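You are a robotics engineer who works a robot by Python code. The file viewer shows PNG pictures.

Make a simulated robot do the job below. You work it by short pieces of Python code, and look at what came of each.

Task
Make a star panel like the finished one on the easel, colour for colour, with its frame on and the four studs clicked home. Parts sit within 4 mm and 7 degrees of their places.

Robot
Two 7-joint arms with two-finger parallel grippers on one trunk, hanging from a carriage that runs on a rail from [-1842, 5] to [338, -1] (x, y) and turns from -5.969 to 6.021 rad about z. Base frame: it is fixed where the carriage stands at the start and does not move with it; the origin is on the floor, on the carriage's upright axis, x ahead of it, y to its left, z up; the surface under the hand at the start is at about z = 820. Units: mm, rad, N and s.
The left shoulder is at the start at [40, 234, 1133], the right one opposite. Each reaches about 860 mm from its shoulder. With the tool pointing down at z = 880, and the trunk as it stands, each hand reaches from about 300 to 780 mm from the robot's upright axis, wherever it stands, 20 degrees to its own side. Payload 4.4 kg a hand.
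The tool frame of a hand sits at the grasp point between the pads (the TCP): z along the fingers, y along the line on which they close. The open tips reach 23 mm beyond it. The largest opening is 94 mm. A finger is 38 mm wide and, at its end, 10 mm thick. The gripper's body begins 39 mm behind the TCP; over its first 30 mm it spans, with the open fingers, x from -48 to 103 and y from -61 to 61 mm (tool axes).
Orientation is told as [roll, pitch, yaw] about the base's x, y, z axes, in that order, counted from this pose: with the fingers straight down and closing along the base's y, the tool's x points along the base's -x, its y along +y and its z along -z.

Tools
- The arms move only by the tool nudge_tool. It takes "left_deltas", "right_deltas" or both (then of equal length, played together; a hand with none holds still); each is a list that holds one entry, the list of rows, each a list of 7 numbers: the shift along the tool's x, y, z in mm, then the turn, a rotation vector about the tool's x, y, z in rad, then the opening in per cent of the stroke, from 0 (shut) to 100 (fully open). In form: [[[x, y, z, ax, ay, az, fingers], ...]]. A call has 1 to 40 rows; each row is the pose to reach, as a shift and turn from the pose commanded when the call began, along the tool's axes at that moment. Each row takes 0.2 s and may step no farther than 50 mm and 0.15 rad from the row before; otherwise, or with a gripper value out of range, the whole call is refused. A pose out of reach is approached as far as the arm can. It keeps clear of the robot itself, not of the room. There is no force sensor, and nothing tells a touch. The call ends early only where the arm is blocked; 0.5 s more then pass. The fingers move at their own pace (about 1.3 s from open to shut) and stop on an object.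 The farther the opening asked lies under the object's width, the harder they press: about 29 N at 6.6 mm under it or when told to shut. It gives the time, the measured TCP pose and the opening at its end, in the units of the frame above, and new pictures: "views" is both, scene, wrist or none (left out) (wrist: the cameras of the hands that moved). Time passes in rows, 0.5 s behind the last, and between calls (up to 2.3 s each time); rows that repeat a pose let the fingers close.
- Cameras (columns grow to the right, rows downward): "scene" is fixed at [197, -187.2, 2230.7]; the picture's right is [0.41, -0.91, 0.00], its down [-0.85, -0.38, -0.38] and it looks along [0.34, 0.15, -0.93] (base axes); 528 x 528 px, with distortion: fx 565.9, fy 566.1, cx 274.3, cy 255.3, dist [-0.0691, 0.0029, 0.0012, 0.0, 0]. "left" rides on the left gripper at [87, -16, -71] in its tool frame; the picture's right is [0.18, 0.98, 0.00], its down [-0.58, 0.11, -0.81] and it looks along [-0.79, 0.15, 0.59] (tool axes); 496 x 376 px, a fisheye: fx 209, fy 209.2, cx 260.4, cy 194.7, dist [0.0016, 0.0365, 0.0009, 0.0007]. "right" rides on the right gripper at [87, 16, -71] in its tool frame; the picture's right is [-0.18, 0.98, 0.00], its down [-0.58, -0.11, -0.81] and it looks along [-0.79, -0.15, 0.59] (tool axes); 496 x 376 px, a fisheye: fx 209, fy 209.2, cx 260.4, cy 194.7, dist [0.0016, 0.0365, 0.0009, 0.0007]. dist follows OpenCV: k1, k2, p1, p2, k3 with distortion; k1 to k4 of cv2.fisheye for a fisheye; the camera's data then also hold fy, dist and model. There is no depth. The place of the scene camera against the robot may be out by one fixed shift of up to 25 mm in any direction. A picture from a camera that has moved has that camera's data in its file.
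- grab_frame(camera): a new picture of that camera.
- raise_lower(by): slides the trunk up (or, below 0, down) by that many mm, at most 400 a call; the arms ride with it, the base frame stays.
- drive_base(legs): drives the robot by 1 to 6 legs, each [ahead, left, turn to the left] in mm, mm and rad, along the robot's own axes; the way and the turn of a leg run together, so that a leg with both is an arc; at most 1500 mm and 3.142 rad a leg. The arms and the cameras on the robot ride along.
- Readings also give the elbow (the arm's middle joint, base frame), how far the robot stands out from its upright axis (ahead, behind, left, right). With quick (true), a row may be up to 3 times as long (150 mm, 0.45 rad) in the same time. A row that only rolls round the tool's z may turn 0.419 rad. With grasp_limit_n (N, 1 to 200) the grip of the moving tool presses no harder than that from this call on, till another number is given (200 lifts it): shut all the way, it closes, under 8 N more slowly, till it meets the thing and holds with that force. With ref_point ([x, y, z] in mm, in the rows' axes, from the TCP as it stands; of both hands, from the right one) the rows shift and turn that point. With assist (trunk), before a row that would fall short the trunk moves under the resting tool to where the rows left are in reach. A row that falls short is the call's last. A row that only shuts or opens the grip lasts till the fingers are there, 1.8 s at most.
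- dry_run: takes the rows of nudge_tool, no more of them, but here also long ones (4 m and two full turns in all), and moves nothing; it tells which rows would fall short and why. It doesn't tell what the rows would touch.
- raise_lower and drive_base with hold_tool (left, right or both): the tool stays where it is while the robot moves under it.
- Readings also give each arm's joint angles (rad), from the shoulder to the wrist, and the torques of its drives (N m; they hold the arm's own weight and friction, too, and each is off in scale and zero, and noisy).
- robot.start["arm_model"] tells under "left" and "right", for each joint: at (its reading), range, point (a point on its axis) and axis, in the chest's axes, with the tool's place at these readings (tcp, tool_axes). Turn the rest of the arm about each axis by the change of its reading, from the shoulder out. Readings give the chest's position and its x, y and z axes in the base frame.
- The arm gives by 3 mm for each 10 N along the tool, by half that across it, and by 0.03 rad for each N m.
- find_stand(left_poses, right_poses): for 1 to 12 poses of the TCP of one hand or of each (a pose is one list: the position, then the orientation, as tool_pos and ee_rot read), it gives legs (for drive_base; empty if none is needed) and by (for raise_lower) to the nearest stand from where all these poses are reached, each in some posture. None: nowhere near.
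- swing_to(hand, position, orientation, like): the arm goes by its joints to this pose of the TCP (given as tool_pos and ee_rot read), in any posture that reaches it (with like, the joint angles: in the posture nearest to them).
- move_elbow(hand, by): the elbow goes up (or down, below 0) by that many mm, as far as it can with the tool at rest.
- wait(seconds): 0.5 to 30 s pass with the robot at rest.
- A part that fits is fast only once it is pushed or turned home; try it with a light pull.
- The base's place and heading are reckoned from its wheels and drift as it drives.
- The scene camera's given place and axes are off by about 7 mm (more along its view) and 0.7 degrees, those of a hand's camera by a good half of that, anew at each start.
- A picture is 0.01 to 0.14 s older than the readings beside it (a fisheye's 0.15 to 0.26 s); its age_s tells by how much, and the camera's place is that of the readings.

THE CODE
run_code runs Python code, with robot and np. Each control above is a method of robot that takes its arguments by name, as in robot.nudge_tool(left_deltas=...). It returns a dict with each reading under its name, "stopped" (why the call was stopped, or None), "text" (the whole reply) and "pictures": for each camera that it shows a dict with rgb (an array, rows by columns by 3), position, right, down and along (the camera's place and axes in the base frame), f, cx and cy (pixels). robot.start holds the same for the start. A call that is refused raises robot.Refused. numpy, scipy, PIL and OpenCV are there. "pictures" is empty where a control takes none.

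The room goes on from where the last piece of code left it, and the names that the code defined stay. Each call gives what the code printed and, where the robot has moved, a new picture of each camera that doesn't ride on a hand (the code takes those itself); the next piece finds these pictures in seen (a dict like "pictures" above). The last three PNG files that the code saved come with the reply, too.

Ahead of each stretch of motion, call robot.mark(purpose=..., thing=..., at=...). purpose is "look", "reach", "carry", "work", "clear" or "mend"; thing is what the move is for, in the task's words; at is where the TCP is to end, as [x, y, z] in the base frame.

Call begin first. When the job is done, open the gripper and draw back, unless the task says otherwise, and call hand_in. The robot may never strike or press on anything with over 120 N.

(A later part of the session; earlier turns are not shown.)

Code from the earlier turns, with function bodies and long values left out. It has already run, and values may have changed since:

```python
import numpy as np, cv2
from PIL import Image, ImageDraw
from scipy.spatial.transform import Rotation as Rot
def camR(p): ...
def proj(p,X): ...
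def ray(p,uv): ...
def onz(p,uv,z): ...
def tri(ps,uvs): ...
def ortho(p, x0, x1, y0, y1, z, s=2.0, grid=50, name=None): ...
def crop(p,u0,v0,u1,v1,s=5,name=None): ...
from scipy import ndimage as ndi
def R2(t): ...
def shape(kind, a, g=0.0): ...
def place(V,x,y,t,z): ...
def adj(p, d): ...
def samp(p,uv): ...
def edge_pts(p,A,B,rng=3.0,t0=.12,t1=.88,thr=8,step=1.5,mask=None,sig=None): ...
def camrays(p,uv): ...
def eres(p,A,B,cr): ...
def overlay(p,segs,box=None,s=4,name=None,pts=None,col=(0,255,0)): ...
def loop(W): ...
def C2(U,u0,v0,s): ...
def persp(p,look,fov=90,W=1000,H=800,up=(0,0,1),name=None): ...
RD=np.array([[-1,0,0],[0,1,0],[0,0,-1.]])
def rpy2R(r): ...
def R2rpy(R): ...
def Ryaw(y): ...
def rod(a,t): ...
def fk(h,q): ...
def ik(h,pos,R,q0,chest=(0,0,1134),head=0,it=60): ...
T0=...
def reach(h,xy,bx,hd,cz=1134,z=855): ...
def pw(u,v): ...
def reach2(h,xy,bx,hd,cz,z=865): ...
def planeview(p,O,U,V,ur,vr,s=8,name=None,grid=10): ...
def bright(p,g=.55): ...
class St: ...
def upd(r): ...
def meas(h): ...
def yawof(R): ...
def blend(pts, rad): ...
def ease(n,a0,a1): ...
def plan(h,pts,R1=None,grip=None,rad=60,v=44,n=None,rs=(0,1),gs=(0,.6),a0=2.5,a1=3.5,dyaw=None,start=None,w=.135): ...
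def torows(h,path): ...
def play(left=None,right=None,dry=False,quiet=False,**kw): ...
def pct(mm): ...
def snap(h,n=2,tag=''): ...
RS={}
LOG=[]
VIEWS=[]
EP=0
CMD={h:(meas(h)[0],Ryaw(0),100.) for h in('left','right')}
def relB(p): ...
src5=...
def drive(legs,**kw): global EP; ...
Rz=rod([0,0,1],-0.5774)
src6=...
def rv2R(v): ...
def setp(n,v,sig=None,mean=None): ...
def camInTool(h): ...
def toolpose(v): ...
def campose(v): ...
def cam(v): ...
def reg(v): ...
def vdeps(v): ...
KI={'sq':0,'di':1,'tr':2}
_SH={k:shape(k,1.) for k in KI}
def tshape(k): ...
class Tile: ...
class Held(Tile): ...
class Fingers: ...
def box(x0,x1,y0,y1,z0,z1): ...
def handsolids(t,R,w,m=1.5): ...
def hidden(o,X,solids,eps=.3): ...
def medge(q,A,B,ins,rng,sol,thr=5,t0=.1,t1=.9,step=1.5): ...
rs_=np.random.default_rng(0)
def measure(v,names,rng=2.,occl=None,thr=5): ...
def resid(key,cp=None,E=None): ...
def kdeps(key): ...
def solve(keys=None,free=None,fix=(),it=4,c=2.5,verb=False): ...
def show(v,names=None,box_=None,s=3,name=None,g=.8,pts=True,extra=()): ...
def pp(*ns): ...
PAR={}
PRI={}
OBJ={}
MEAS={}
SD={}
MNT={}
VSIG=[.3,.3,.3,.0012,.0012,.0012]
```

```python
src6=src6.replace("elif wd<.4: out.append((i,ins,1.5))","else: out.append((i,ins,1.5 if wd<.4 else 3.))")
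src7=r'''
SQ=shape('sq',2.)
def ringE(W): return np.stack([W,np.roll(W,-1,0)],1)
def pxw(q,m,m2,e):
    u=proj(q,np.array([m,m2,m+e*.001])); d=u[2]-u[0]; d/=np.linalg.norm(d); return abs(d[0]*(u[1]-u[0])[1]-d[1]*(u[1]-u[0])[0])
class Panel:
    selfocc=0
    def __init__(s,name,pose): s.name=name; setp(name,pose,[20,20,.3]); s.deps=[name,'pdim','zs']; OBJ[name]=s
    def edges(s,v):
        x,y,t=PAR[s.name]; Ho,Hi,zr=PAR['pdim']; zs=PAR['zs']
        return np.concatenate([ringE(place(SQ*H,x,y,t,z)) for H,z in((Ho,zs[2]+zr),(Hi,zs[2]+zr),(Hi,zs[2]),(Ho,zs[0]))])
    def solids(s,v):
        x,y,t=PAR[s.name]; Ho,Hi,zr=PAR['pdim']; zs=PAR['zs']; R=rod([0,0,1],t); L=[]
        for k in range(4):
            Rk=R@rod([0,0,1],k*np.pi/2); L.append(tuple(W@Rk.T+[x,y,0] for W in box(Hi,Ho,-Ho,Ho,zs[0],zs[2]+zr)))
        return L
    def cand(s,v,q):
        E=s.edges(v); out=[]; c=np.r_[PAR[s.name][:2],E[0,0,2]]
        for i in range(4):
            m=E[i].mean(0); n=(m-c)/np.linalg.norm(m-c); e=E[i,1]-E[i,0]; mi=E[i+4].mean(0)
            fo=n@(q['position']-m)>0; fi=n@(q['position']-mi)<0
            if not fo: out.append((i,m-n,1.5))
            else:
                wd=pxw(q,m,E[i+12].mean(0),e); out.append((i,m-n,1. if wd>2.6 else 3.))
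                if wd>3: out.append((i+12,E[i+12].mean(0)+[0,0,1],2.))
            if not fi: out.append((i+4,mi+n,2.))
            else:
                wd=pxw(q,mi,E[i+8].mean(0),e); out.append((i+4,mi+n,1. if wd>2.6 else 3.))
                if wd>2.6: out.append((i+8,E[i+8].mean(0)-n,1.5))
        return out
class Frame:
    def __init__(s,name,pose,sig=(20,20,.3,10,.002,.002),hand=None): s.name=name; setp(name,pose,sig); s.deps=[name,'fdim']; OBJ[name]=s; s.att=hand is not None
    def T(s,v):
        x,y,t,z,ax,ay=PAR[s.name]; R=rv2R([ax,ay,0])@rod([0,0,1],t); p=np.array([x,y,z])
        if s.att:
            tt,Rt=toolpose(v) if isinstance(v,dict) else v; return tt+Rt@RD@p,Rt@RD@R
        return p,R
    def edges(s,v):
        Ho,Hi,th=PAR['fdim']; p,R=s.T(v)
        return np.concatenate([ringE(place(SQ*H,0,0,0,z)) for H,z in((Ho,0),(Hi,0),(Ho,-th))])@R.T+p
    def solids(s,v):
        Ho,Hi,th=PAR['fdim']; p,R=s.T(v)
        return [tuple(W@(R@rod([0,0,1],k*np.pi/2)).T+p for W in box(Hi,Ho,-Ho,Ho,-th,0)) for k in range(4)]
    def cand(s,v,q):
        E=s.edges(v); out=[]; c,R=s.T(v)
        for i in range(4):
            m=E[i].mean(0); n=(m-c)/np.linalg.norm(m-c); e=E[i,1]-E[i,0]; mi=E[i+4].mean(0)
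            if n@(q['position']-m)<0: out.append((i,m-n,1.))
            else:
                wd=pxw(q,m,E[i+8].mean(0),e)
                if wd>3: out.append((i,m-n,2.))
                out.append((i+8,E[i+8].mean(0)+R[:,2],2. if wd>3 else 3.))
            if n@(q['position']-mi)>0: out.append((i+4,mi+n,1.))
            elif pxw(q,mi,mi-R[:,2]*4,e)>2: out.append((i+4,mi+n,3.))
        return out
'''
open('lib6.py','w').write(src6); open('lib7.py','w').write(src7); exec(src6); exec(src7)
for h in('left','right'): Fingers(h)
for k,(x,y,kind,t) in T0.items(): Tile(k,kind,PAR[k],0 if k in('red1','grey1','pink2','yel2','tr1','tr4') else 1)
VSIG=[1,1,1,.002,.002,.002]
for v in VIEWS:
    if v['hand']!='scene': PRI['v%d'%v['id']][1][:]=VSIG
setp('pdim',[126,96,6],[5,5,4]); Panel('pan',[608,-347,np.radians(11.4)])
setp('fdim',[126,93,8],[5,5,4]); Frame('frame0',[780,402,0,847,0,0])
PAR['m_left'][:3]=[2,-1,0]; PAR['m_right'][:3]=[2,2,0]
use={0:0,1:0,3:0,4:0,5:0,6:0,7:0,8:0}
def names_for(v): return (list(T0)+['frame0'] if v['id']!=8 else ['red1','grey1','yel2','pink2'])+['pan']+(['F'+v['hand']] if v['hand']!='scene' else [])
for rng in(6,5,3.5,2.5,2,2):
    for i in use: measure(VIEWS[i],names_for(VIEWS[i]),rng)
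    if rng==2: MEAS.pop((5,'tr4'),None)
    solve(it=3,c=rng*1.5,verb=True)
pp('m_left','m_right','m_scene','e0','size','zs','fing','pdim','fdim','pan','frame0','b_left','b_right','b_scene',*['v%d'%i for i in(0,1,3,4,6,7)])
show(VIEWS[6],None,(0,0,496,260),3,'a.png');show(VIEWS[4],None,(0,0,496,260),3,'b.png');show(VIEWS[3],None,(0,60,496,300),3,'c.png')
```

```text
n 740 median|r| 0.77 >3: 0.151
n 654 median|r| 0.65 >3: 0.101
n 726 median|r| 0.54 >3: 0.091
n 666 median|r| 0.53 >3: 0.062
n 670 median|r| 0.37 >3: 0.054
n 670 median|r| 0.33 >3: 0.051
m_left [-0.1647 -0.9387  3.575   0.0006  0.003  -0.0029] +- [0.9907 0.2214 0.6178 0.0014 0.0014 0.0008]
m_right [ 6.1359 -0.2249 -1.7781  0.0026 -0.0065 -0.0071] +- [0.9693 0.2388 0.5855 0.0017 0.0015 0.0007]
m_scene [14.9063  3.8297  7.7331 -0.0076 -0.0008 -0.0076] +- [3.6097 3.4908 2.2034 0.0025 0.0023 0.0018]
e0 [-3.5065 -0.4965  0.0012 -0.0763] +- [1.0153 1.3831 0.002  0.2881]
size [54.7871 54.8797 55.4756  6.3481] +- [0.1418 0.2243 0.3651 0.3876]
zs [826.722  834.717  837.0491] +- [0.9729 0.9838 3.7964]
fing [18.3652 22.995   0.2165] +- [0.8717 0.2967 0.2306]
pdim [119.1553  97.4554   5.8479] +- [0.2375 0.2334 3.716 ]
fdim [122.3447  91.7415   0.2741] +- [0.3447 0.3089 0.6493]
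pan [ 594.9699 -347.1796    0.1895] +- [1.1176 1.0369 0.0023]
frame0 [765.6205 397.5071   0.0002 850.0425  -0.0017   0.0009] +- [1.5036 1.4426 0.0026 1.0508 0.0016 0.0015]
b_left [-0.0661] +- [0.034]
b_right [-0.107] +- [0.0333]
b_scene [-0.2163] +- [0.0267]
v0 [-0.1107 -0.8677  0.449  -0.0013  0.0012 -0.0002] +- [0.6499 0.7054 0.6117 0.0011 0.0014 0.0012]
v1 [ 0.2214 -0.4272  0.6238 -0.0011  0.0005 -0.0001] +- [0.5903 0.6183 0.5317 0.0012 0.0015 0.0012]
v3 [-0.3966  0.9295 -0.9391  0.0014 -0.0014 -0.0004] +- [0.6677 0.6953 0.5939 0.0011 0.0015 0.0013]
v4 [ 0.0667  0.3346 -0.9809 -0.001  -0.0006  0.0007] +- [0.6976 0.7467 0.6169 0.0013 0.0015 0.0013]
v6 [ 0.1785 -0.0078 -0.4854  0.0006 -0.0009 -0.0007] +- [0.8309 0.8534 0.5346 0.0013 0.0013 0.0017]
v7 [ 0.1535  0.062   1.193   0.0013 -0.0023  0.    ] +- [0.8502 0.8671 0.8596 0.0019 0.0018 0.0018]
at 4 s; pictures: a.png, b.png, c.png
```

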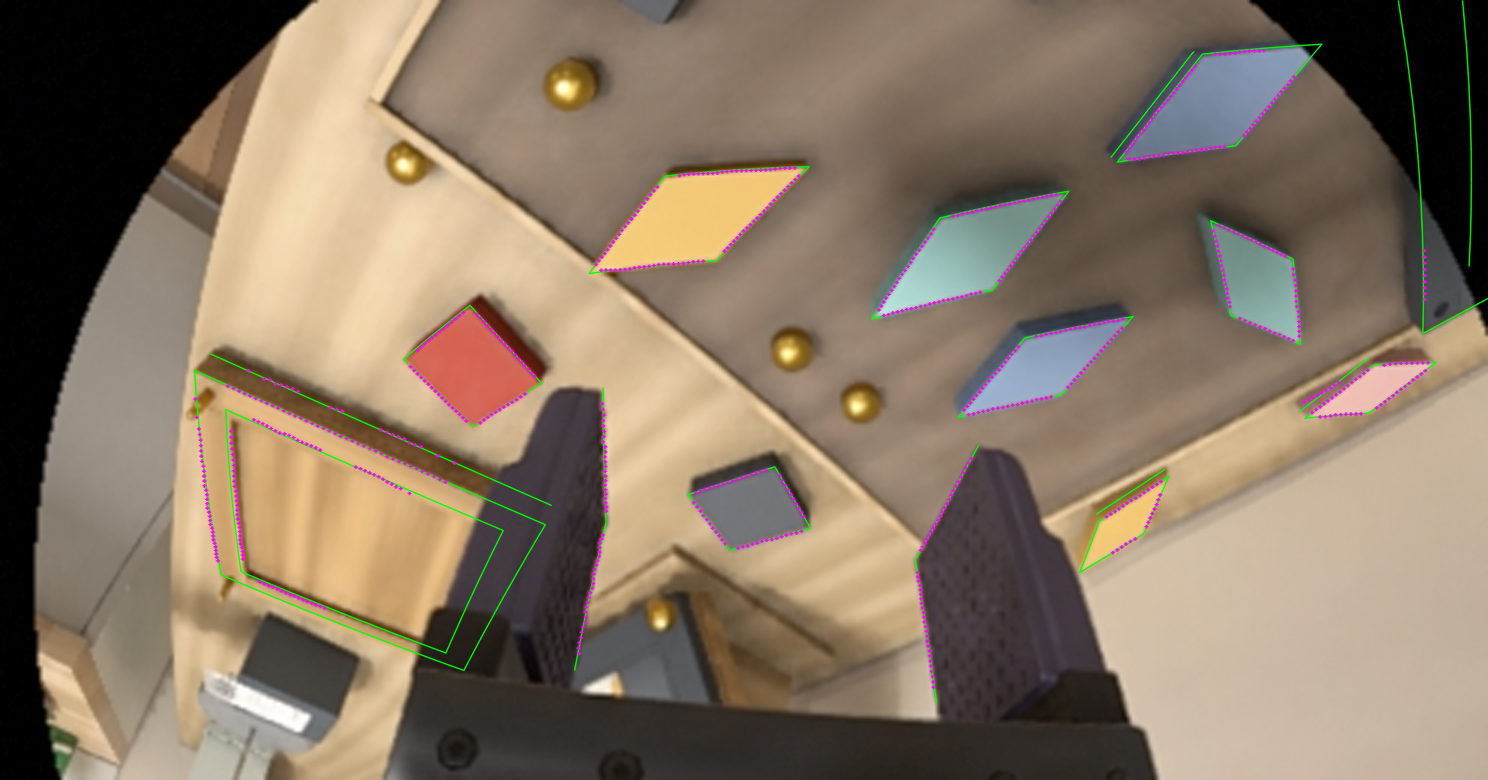

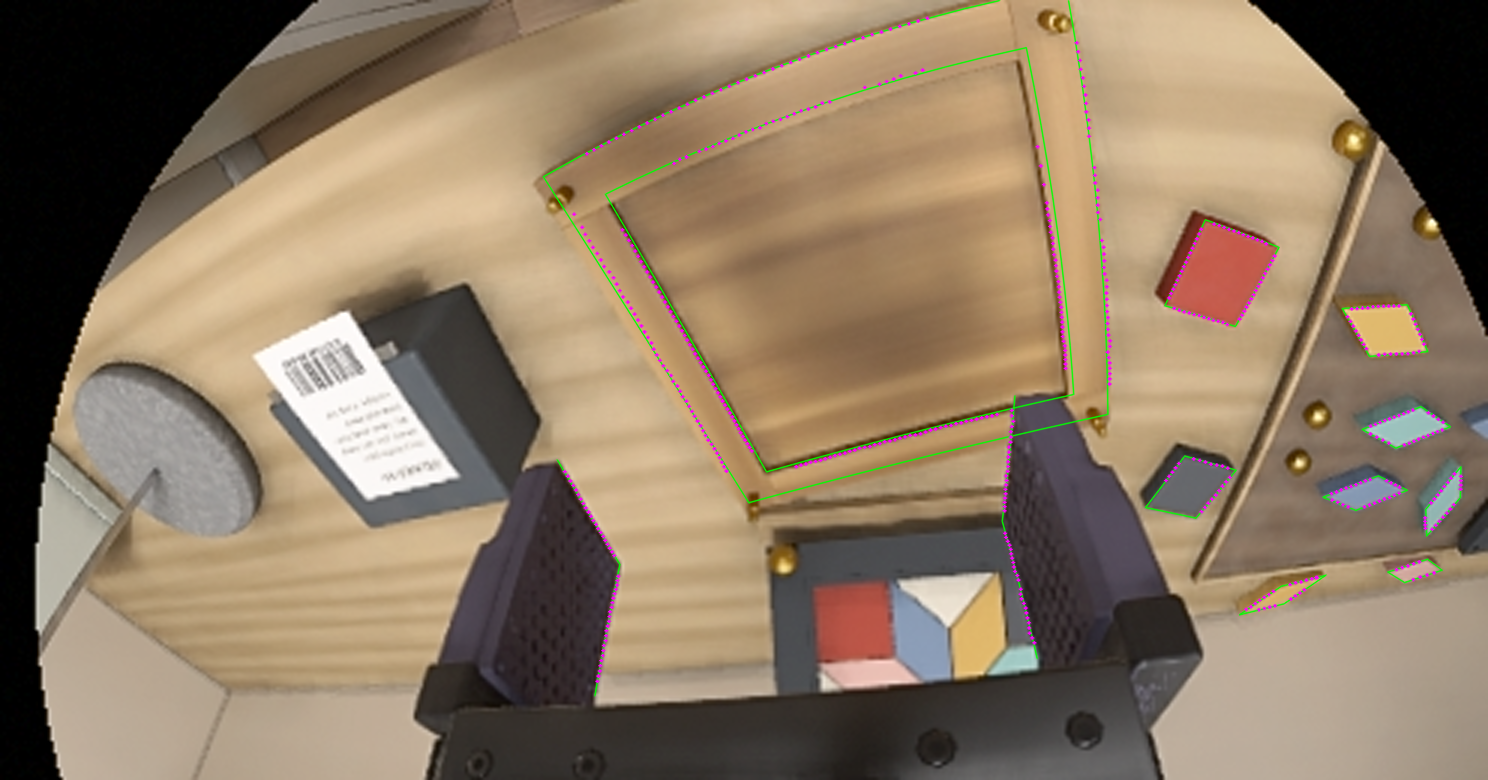

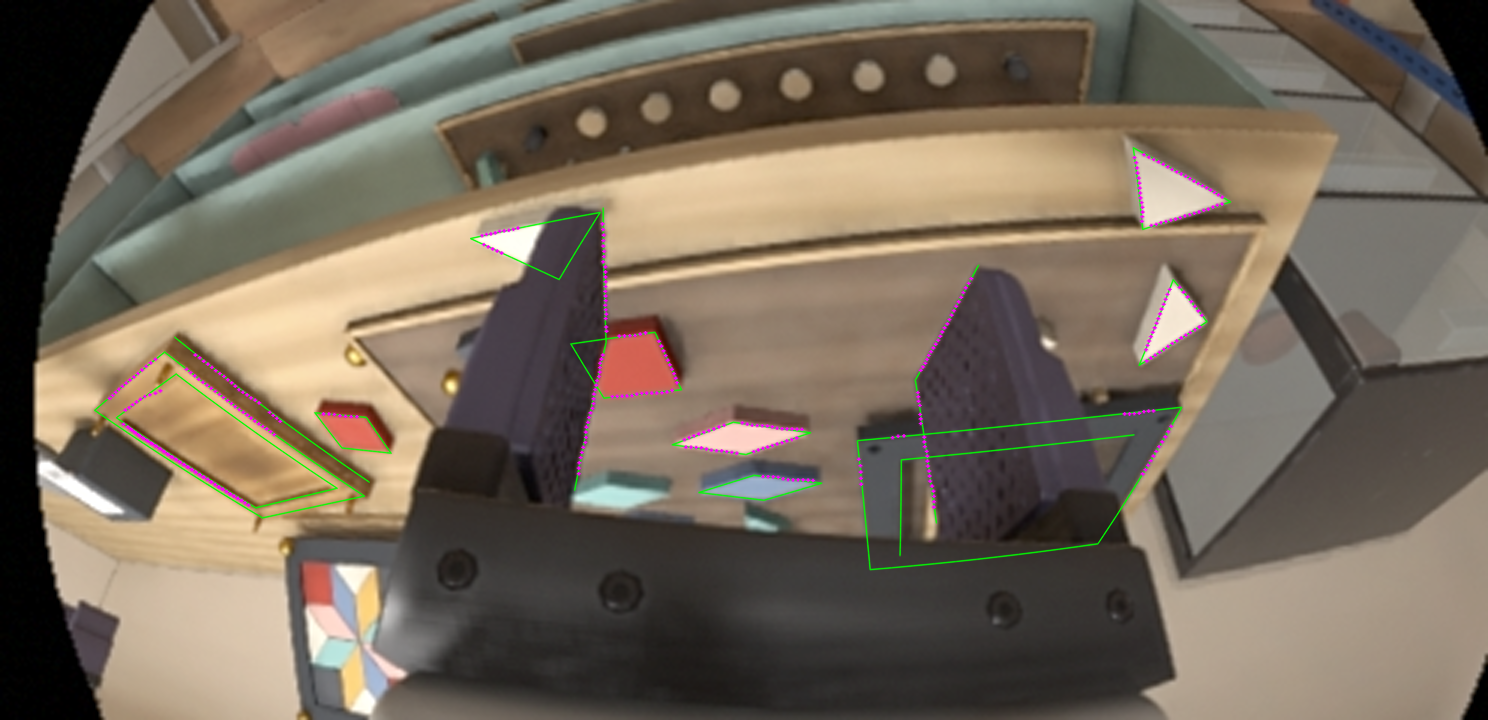

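```python
src6=src6.replace("m=medge(q,E[i,0],E[i,1],ins,rng,so,thr)","""mid=E.mean(1); e=E[i,1]-E[i,0]; rr=rng
            for j in range(len(E)):
                if j!=i and j in ci and np.linalg.norm(np.cross(e,E[j,1]-E[j,0]))<1e-3*(e@e) and abs(e@(mid[j]-mid[i]))<.1*(e@e): rr=min(rr,max(1.,.5*pxw(q,mid[i],mid[j],e)))
            m=medge(q,E[i,0],E[i,1],ins,rr,so,thr)""").replace("        for i,ins,ws in o.cand(v,q):","        cd=o.cand(v,q); ci=[c[0] for c in cd]\n        for i,ins,ws in cd:")
open('lib6.py','w').write(src6); exec(src6); exec(src7)
def rebind():
    for o in OBJ.values(): o.__class__=globals()[type(o).__name__]
rebind()
c1,c4=cam(VIEWS[1]),cam(VIEWS[4])
a1=C2([(612,213),(187,535),(525,900),(945,728),(98,515)],70,5,6); a4=C2([(1018,60),(603,218),(766,474),(1068,398),(535,180)],0,0,3)
X=np.array([tri([c1,c4],[a,b])[0] for a,b in zip(a1,a4)]); print(X.round(1), X[:4].mean(0), np.linalg.norm(X[:4]-np.roll(X[:4],1,0),axis=1))
for k in list(MEAS):
    if k[1] in('pan','frame0'): MEAS.pop(k)
PAR['size'][3]=12; PAR['zs'][:2]-=5.7
for rng in(2.5,2,1.5):
    for i in use: measure(VIEWS[i],[n for n in names_for(VIEWS[i]) if n not in('pan','frame0')],rng)
    MEAS.pop((5,'tr4'),None)
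    solve(it=2,verb=True)
pp('size','zs')
Image.fromarray(np.hstack([ortho(cam(VIEWS[i]),440,760,-510,-190,848,2.4,20) for i in(1,4)])).save('a.png')
Image.fromarray(np.hstack([ortho(cam(VIEWS[i]),440,760,-510,-190,848,2.4,20) for i in(8,6)])).save('b.png')
```

```text
[[ 486.8 -273.4  843.1]
 [ 527.  -466.4  840.4]
 [ 711.7 -425.1  842. ]
 [ 676.6 -235.2  840.6]
 [ 501.4 -490.1  845.6]] [ 600.54002899 -350.02164347  841.52551115] [193.69270535 197.17464642 189.29283687 193.15634605]
n 612 median|r| 0.33 >3: 0.015
n 634 median|r| 0.32 >3: 0.014
n 632 median|r| 0.31 >3: 0.008
size [54.6802 54.2437 54.5897 14.6257] +- [0.1291 0.1839 0.3243 0.16  ]
zs [819.2346 826.9317 838.    ] +- [ 1.0116  1.0115 10.    ]
at 4 s; pictures: a.png, b.png
```

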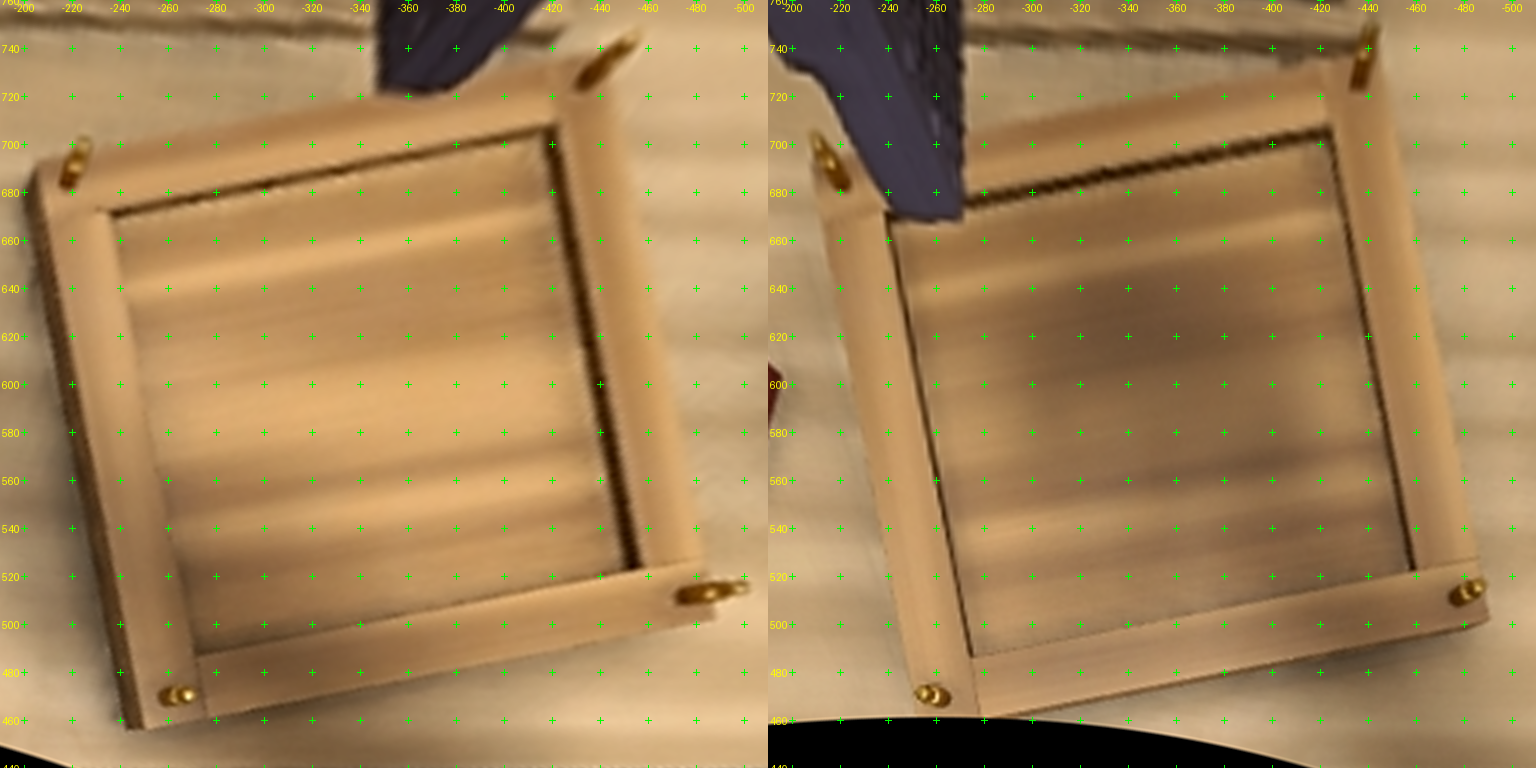

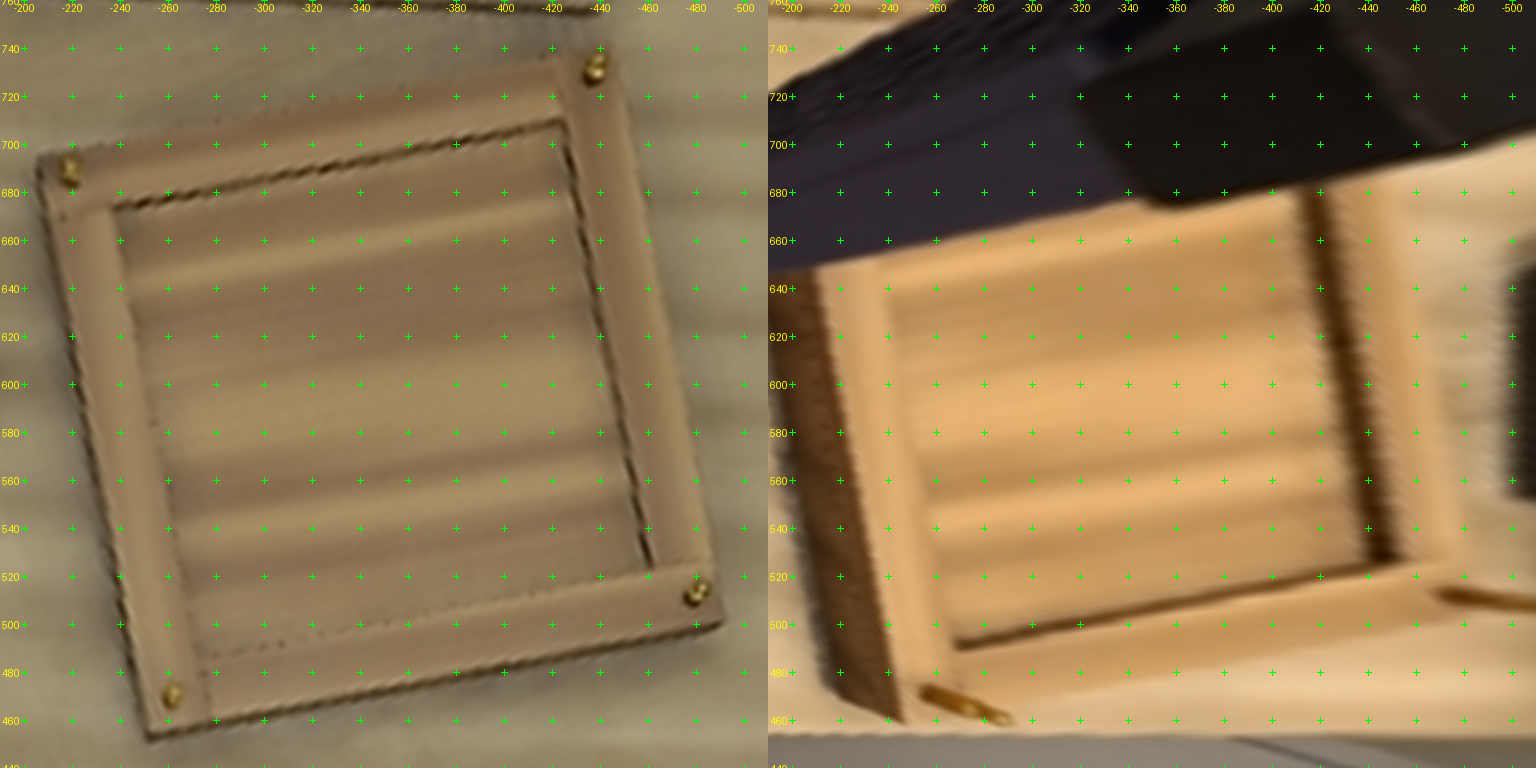

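```python
setp('pdim',[123,96,5],[3,3,3]); Panel('pan',[599.5,-349.3,np.radians(11.2)]); PAR['zs'][2]=838
setp('fdim',[123,92,10],[3,3,4]); Frame('frame0',[766,398,0,850,0,0])
for rng in(2.,2,1.5,1.5):
    for i in use: measure(VIEWS[i],names_for(VIEWS[i]),rng)
    MEAS.pop((5,'tr4'),None)
    solve(it=2,verb=True)
pp('m_left','m_right','m_scene','e0','size','zs','fing','pdim','fdim','pan','frame0','b_left','b_right','b_scene',*['v%d'%i for i in(0,1,3,4,6,7)])
for k in T0: print(k,PAR[k][:2].round(1),np.degrees(PAR[k][2]).round(1))
for i in(0,1,3,4,6,7):
    v=VIEWS[i]; print(i,(v['tool'][0]-v['T'][0]).round(2),(Rot.from_matrix(v['tool'][1]@v['T'][1].T).as_rotvec()*1e3).round(1))
show(VIEWS[0],None,(150,0,380,200),6,'a.png');show(VIEWS[4],None,(160,0,400,190),6,'b.png');show(VIEWS[3],None,(0,60,496,300),3,'c.png')
```

```text
n 794 median|r| 0.37 >3: 0.025
n 792 median|r| 0.38 >3: 0.028
n 792 median|r| 0.36 >3: 0.016
n 790 median|r| 0.37 >3: 0.014
m_left [-0.0301 -1.1136  3.5426  0.      0.004  -0.0028] +- [0.9884 0.2146 0.6139 0.0014 0.0014 0.0008]
m_right [ 6.398  -0.0716 -1.7282  0.0005 -0.0072 -0.0068] +- [0.966  0.2314 0.581  0.0016 0.0014 0.0007]
m_scene [13.2387  0.3573  7.7148 -0.0057 -0.0027 -0.0069] +- [3.0965 3.2491 2.0889 0.0021 0.0021 0.0017]
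e0 [-3.8368 -0.1348  0.0013 -0.05  ] +- [1.001  1.3534 0.0019 0.2874]
size [54.6631 54.3351 54.734  14.5786] +- [0.1114 0.1646 0.3101 0.154 ]
zs [818.9138 826.6704 838.3678] +- [0.9061 0.9148 2.9881]
fing [18.4034 22.9801  0.2207] +- [0.8707 0.2967 0.2301]
pdim [122.5118  96.5465   5.0331] +- [0.2146 0.2048 2.8744]
fdim [122.3987  91.7065  13.6056] +- [0.278  0.2592 0.4811]
pan [ 598.7165 -348.4093    0.1931] +- [1.09   1.0127 0.002 ]
frame0 [765.2955 397.9724   0.0002 851.2654  -0.       0.0014] +- [1.4589 1.4092 0.0024 0.9536 0.0014 0.0014]
b_left [0.0117] +- [0.0228]
b_right [-0.0108] +- [0.022]
b_scene [-0.1254] +- [0.0252]
v0 [ 0.1318 -1.1247  1.012  -0.0009  0.0012 -0.0006] +- [0.6382 0.6845 0.5838 0.0011 0.0013 0.0012]
v1 [-0.0879 -0.3542  0.1742  0.0001  0.      0.0002] +- [0.5756 0.596  0.5135 0.0011 0.0015 0.0012]
v3 [-0.1064  0.6157 -0.8465  0.002  -0.0021  0.0002] +- [0.6472 0.6739 0.5549 0.0011 0.0014 0.0012]
v4 [-0.1773  0.8551 -0.8952 -0.0015 -0.0009  0.0011] +- [0.6872 0.7335 0.5672 0.0012 0.0015 0.0012]
v6 [-0.1198  0.5024 -0.4269  0.0009 -0.0016 -0.0008] +- [0.8262 0.8449 0.5223 0.0013 0.0012 0.0016]
v7 [ 0.4144 -0.4809  1.0059  0.0007 -0.0016 -0.001 ] +- [0.8451 0.8589 0.82   0.0018 0.0017 0.0018]
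red1 [ 600.  -145.2] -15.1
grey1 [ 775.1 -115.5] -19.2
red2 [552.8 139.9] 0.1
grey2 [537.2  61.9] 11.9
yel1 [629.5  -7.1] 72.6
teal1 [714.9  67.8] 90.0
blue1 [787.9  67.9] 90.0
pink1 [641.8 193. ] 90.3
blue2 [714.7 192.9] 90.0
teal2 [810.9 186.1] 17.3
pink2 [935.1 251.4] 83.4
yel2 [946.   59.7] 122.0
tr1 [461.3 122.4] -1.3
tr2 [561.5 365.6] -42.4
tr3 [560.3 493.1] 90.1
tr4 [471.1 455.9] -26.0
0 [ 0.08 -1.3   1.21] [-1.  -1.4 -1.1]
1 [-0.85 -0.45  1.01] [0.5 0.7 0.7]
3 [ 1.04  0.02 -0.67] [ 1.6 -0.2  0.4]
4 [ 0.55 -0.83 -1.17] [-1.2  0.8  1.2]
6 [ 0.1   1.4  -0.55] [0.5 1.1 0.8]
7 [0.94 0.91 0.17] [-0.3 -1.7 -1.9]
at 4 s; pictures: a.png, b.png, c.png
```

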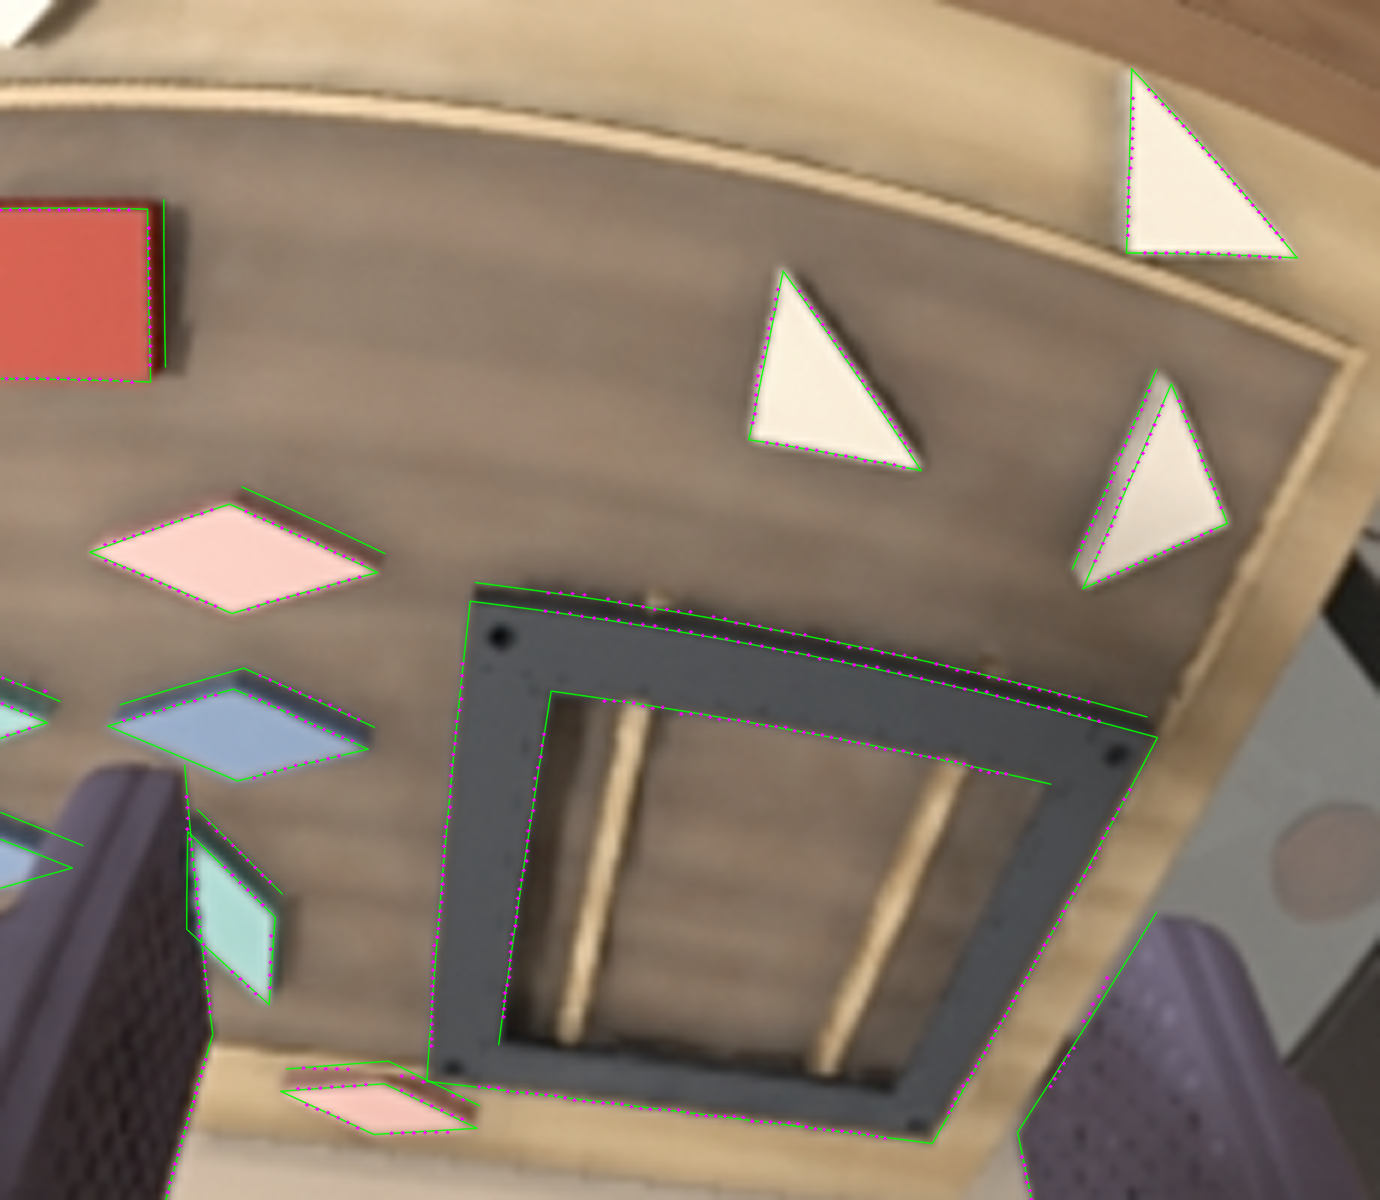

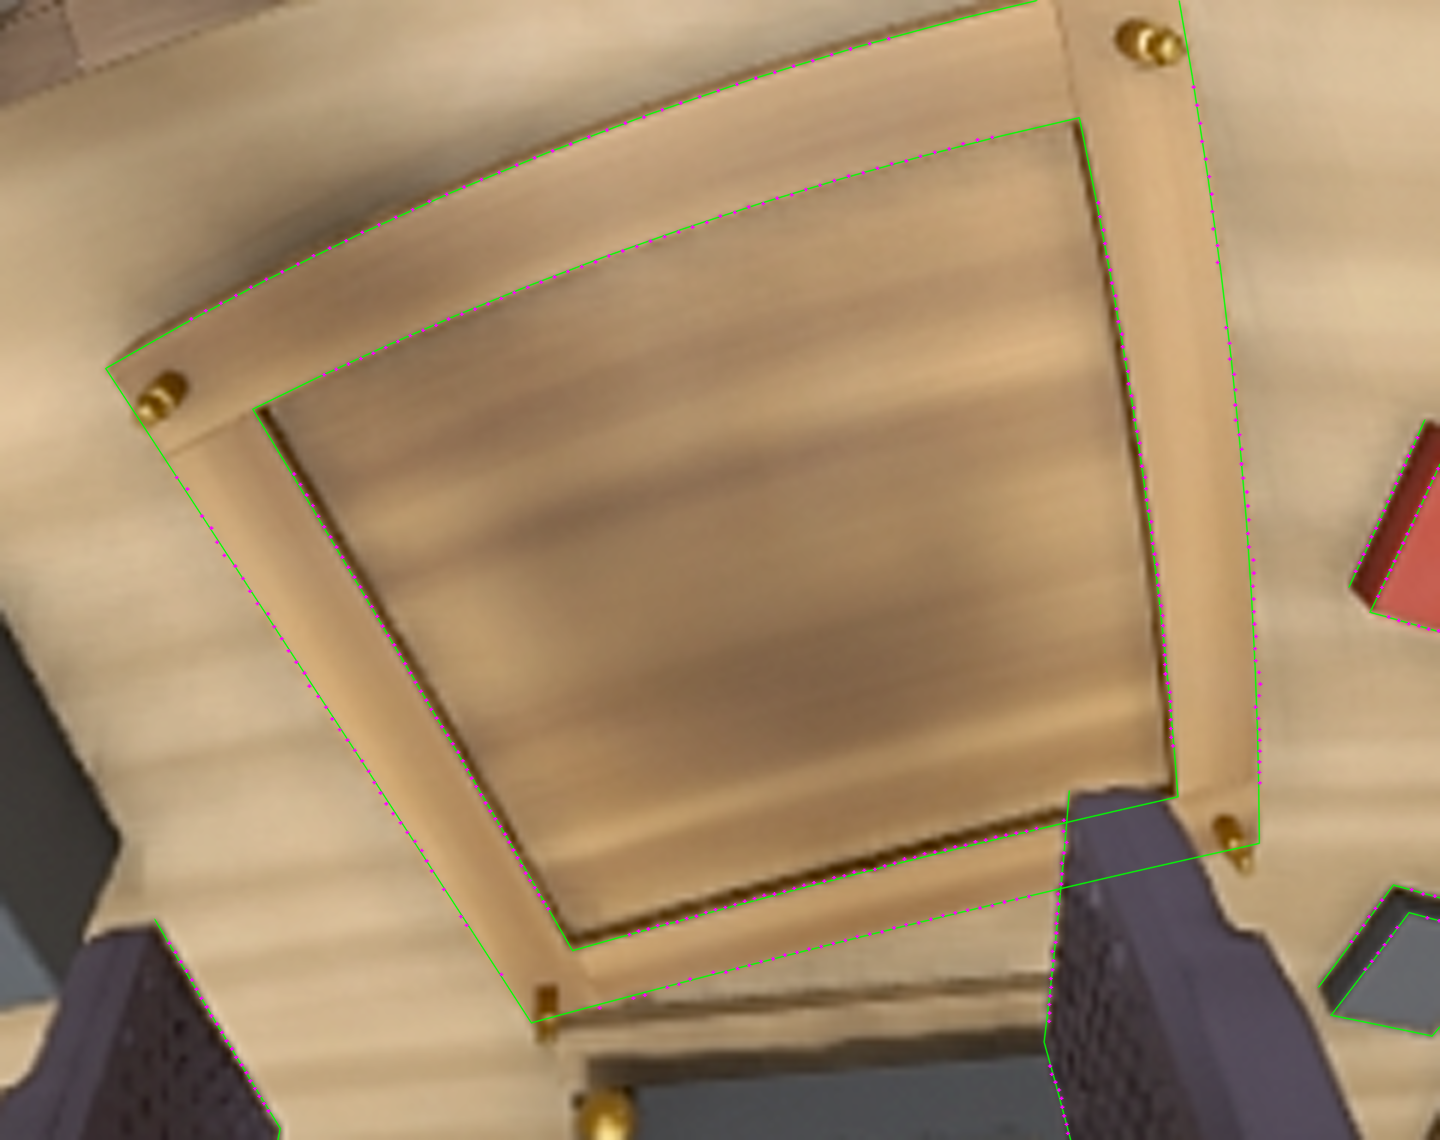

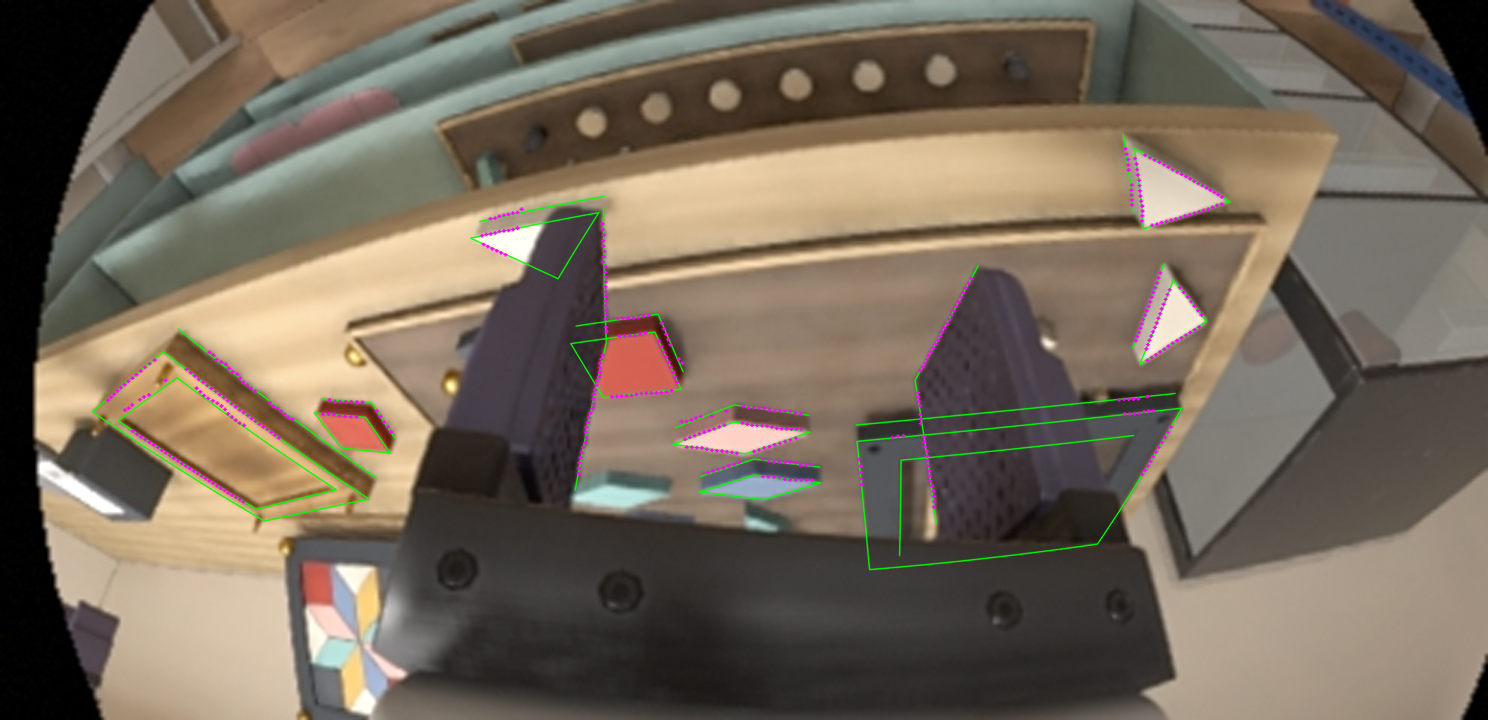

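```python
src8=r'''
def reg(v):
    Rc=Rot.from_matrix(camR(v).T).as_matrix(); v['fl']=v['rgb'].astype(np.float32)
    if v['hand']=='scene': v['T']=(v['position'],Rc); return v
    tc,Rm=MNT[v['hand']]; R=Rc@Rm.T; t=v['position']-R@tc
    v['T']=(.8*v['tool'][0]+.2*t,Rot.from_matrix([R,v['tool'][1]]).mean().as_matrix())
    setp('v%d'%v['id'],np.zeros(6),VSIG); setp('w%d'%v['id'],[v['w']],.2)
    if 'e%d'%v['ep'] not in PAR: setp('e%d'%v['ep'],np.zeros(4),[4,4,.008,.3])
    return v
def look(h,tag='',names=None,rngs=(3.5,2,1.5),free_extra=(),n=2):
    v=reg(snap(h,n,tag)); v['names']=list(names if names is not None else LIVE)+(['F'+h] if h!='scene' else [])
    refit(v,rngs,free_extra); return v
def refit(v,rngs=(3.5,2,1.5),free_extra=()):
    for r in rngs:
        measure(v,v['names'],r)
        solve([k for k in MEAS if k[0]==v['id'] or k[1] in free_extra],free=['v%d'%v['id'],'w%d'%v['id']]+list(free_extra),it=2,c=r*1.5)
def wrap(a): return (a+np.pi)%(2*np.pi)-np.pi
def offs(v):
    # actual minus commanded, at that view
    t,R=toolpose(v); return t-v['cmd'][0],R@v['cmd'][1].T
def aim(v,p,R):
    dp,dR=offs(v); return np.array(p)-dp,dR.T@R
def top(n): return PAR['zs'][OBJ[n].sup]+PAR['size'][3]
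def mk(purpose,thing,p): robot.mark(purpose=purpose,thing=thing,at=[round(float(x),1) for x in p])
def rep(v):
    t,R=toolpose(v); dp,dR=offs(v); r=np.concatenate([resid(k) for k in MEAS if k[0]==v['id']])
    print('view',v['id'],v['tag'],'tool',t.round(2),'rpy',R2rpy(R).round(4),'vs reading',(t-v['tool'][0]).round(2),'vs cmd',dp.round(2),(Rot.from_matrix(dR).as_rotvec()*1e3).round(1),'n',len(r),'med',np.median(abs(r)).round(2),'out',int((abs(r)>3).sum()))
'''
open('lib8.py','w').write(src8); exec(src8)
VSIG=[.5,.5,.5,.0012,.0012,.0012]
for v in VIEWS: reg(v)
solve(it=3,verb=True)
pp('m_left','zs','size',*['v%d'%i for i in(0,1,3,4,6,7)])
LIVE=list(T0)+['pan','frame0']
x,y,t=PAR['yel1']; yaw=wrap(t+np.pi/8-np.pi)
hov=np.array([x,y,top('yel1')+23+25])
pl=plan('left',[hov+[0,0,50],hov],Ryaw(yaw),grip=pct(54),rad=50,rs=(0,.85))
mk('reach','yellow diamond',hov); play(pl)
v=look('left','hover yel1'); rep(v)
solve(it=2,verb=True); rep(v); pp('m_left','zs','size','fing','yel1')
show(v,None,(0,0,496,260),3,'a.png')
```

```text
n 790 median|r| 0.37 >3: 0.011
m_left [ 0.1013 -1.2202  3.4312  0.0001  0.0046 -0.0024] +- [0.9176 0.1756 0.5956 0.001  0.001  0.0006]
zs [818.7657 826.558  838.2229] +- [0.7319 0.7478 2.9501]
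size [54.6995 54.3906 54.785  14.5883] +- [0.0925 0.1518 0.2979 0.1528]
v0 [ 0.2055 -0.3711  0.1313 -0.0009  0.0012 -0.0003] +- [0.3643 0.3903 0.3511 0.0008 0.0009 0.0008]
v1 [ 0.5593 -0.458  -0.4144 -0.0004  0.     -0.0002] +- [0.3297 0.3407 0.3163 0.0008 0.001  0.0008]
v3 [-0.5045  0.2073 -0.1321  0.0007 -0.0011 -0.    ] +- [0.3662 0.3832 0.3356 0.0007 0.001  0.0008]
v4 [-0.323   0.6329  0.0064 -0.0003 -0.0002  0.0007] +- [0.3862 0.3914 0.3517 0.0008 0.001  0.0008]
v6 [-0.0062  0.2217  0.0346  0.0005 -0.0015 -0.0003] +- [0.445  0.4487 0.3312 0.0009 0.0009 0.001 ]
v7 [ 0.0834 -0.2352  0.3808  0.0004 -0.0009 -0.0004] +- [0.4481 0.45   0.45   0.0011 0.0011 0.0011]
left 6 rows t 6.0 pos [631.   -6.4 887.7] rpy [0.002, 0.004, -1.483] w 54.1 err [ 1.4 -0.2 -1.4] [ 4.2 -1.6 -2. ] q [1.424, 1.019, -1.695, 2.328, 1.344, -1.449, 0.424]
view 9 hover yel1 tool [629.12  -4.52 888.86] rpy [ 0.0001  0.0029 -1.4791] vs reading [-1.88  1.88  1.16] vs cmd [-0.46  1.71 -0.29] [2.9 0.1 1.9] n 42 med 0.86 out 0
n 832 median|r| 0.38 >3: 0.011
view 9 hover yel1 tool [629.88  -5.1  888.57] rpy [ 0.0001  0.0036 -1.4807] vs reading [-1.12  1.3   0.87] vs cmd [ 0.3   1.13 -0.58] [3.6 0.2 0.3] n 42 med 0.55 out 0
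m_left [-0.0494 -1.3354  3.3421 -0.0004  0.0052 -0.0026] +- [0.7191 0.1597 0.5344 0.0009 0.0009 0.0006]
zs [818.2378 826.0498 838.0512] +- [0.6361 0.6524 2.9323]
size [54.6697 54.1822 54.5654 14.9593] +- [0.0894 0.1321 0.2878 0.1129]
fing [18.6968 22.9811  0.282 ] +- [0.7152 0.2966 0.1822]
yel1 [630.3712  -6.9529   1.2669] +- [0.4744 0.6835 0.0026]
at 6 s; pictures: scene, a.png
```

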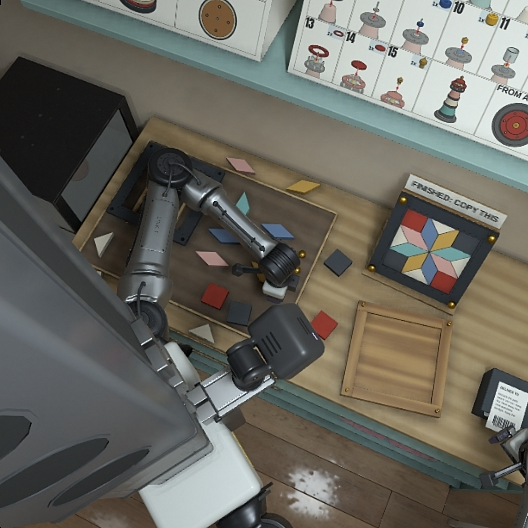

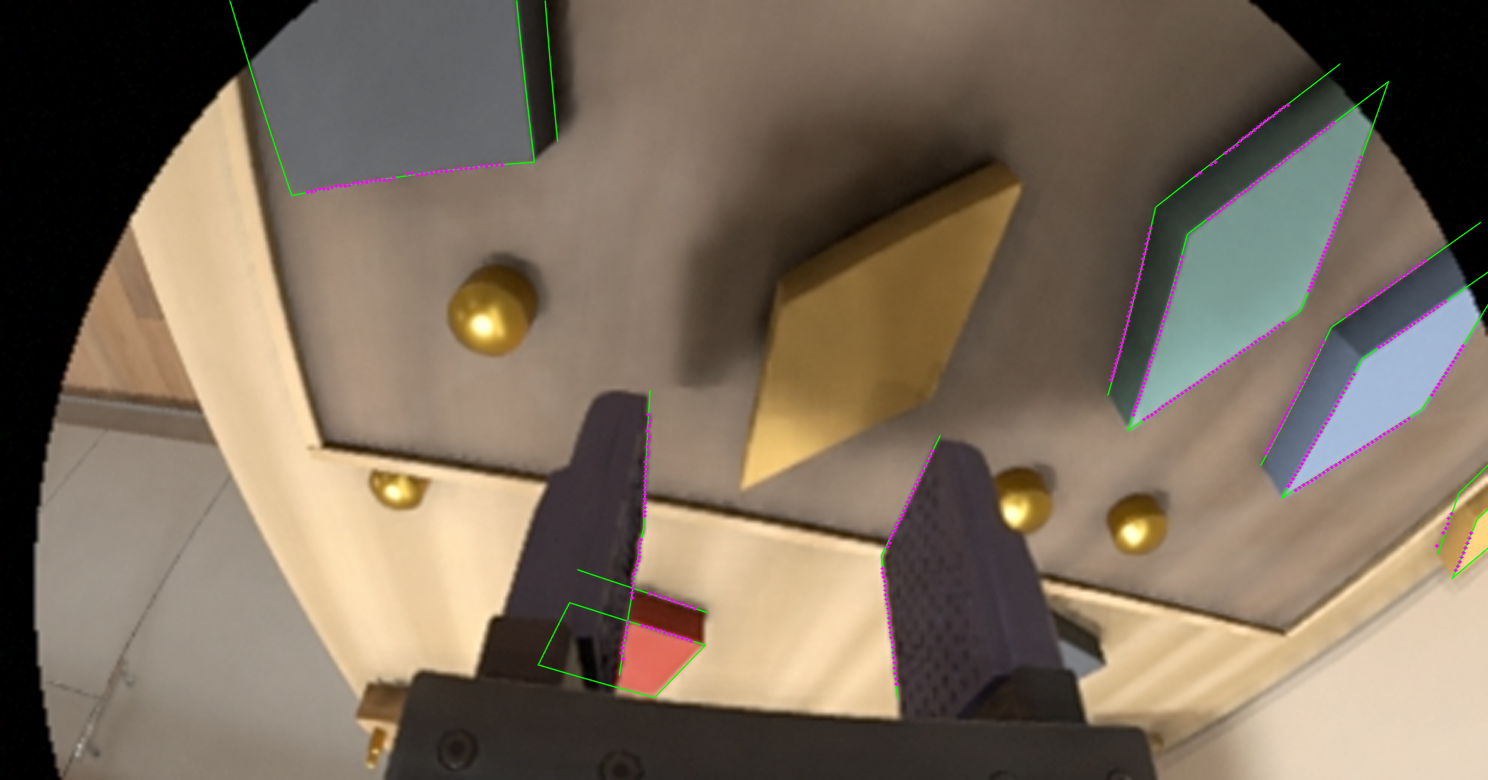

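```python
show(v,['yel1'],(200,30,380,200),6,'a.png')
q=cam(v); o=OBJ['yel1']; E=o.edges(v); print(o.cand(v,q))
X=E[:4].mean(1)
for n in LIVE:
    if n!='yel1' and hidden(q['position'],X,OBJ[n].solids(v)).any(): print('hid by',n)
print(hidden(q['position'],X,handsolids(*toolpose(v),v['w'])))
for i,ins,_ in o.cand(v,q):
    m=medge(q,E[i,0],E[i,1],ins,3,[]); print(i,None if m is None else len(m['pts']))
```

```text
[(0, array([628.08985385,  18.68233631, 841.00915734]), 1.0), (4, array([627.96978183,  20.03155997, 826.79778961]), 1.8), (1, array([613.85753425, -26.69294335, 841.00915734]), 1.0), (2, array([632.65259048, -32.58816315, 841.00915734]), 1.0), (3, array([646.88491007,  12.7871165 , 841.00915734]), 1.0)]
[False False False False]
0 None
4 17
1 None
2 None
3 11
at 6 s; pictures: a.png
```

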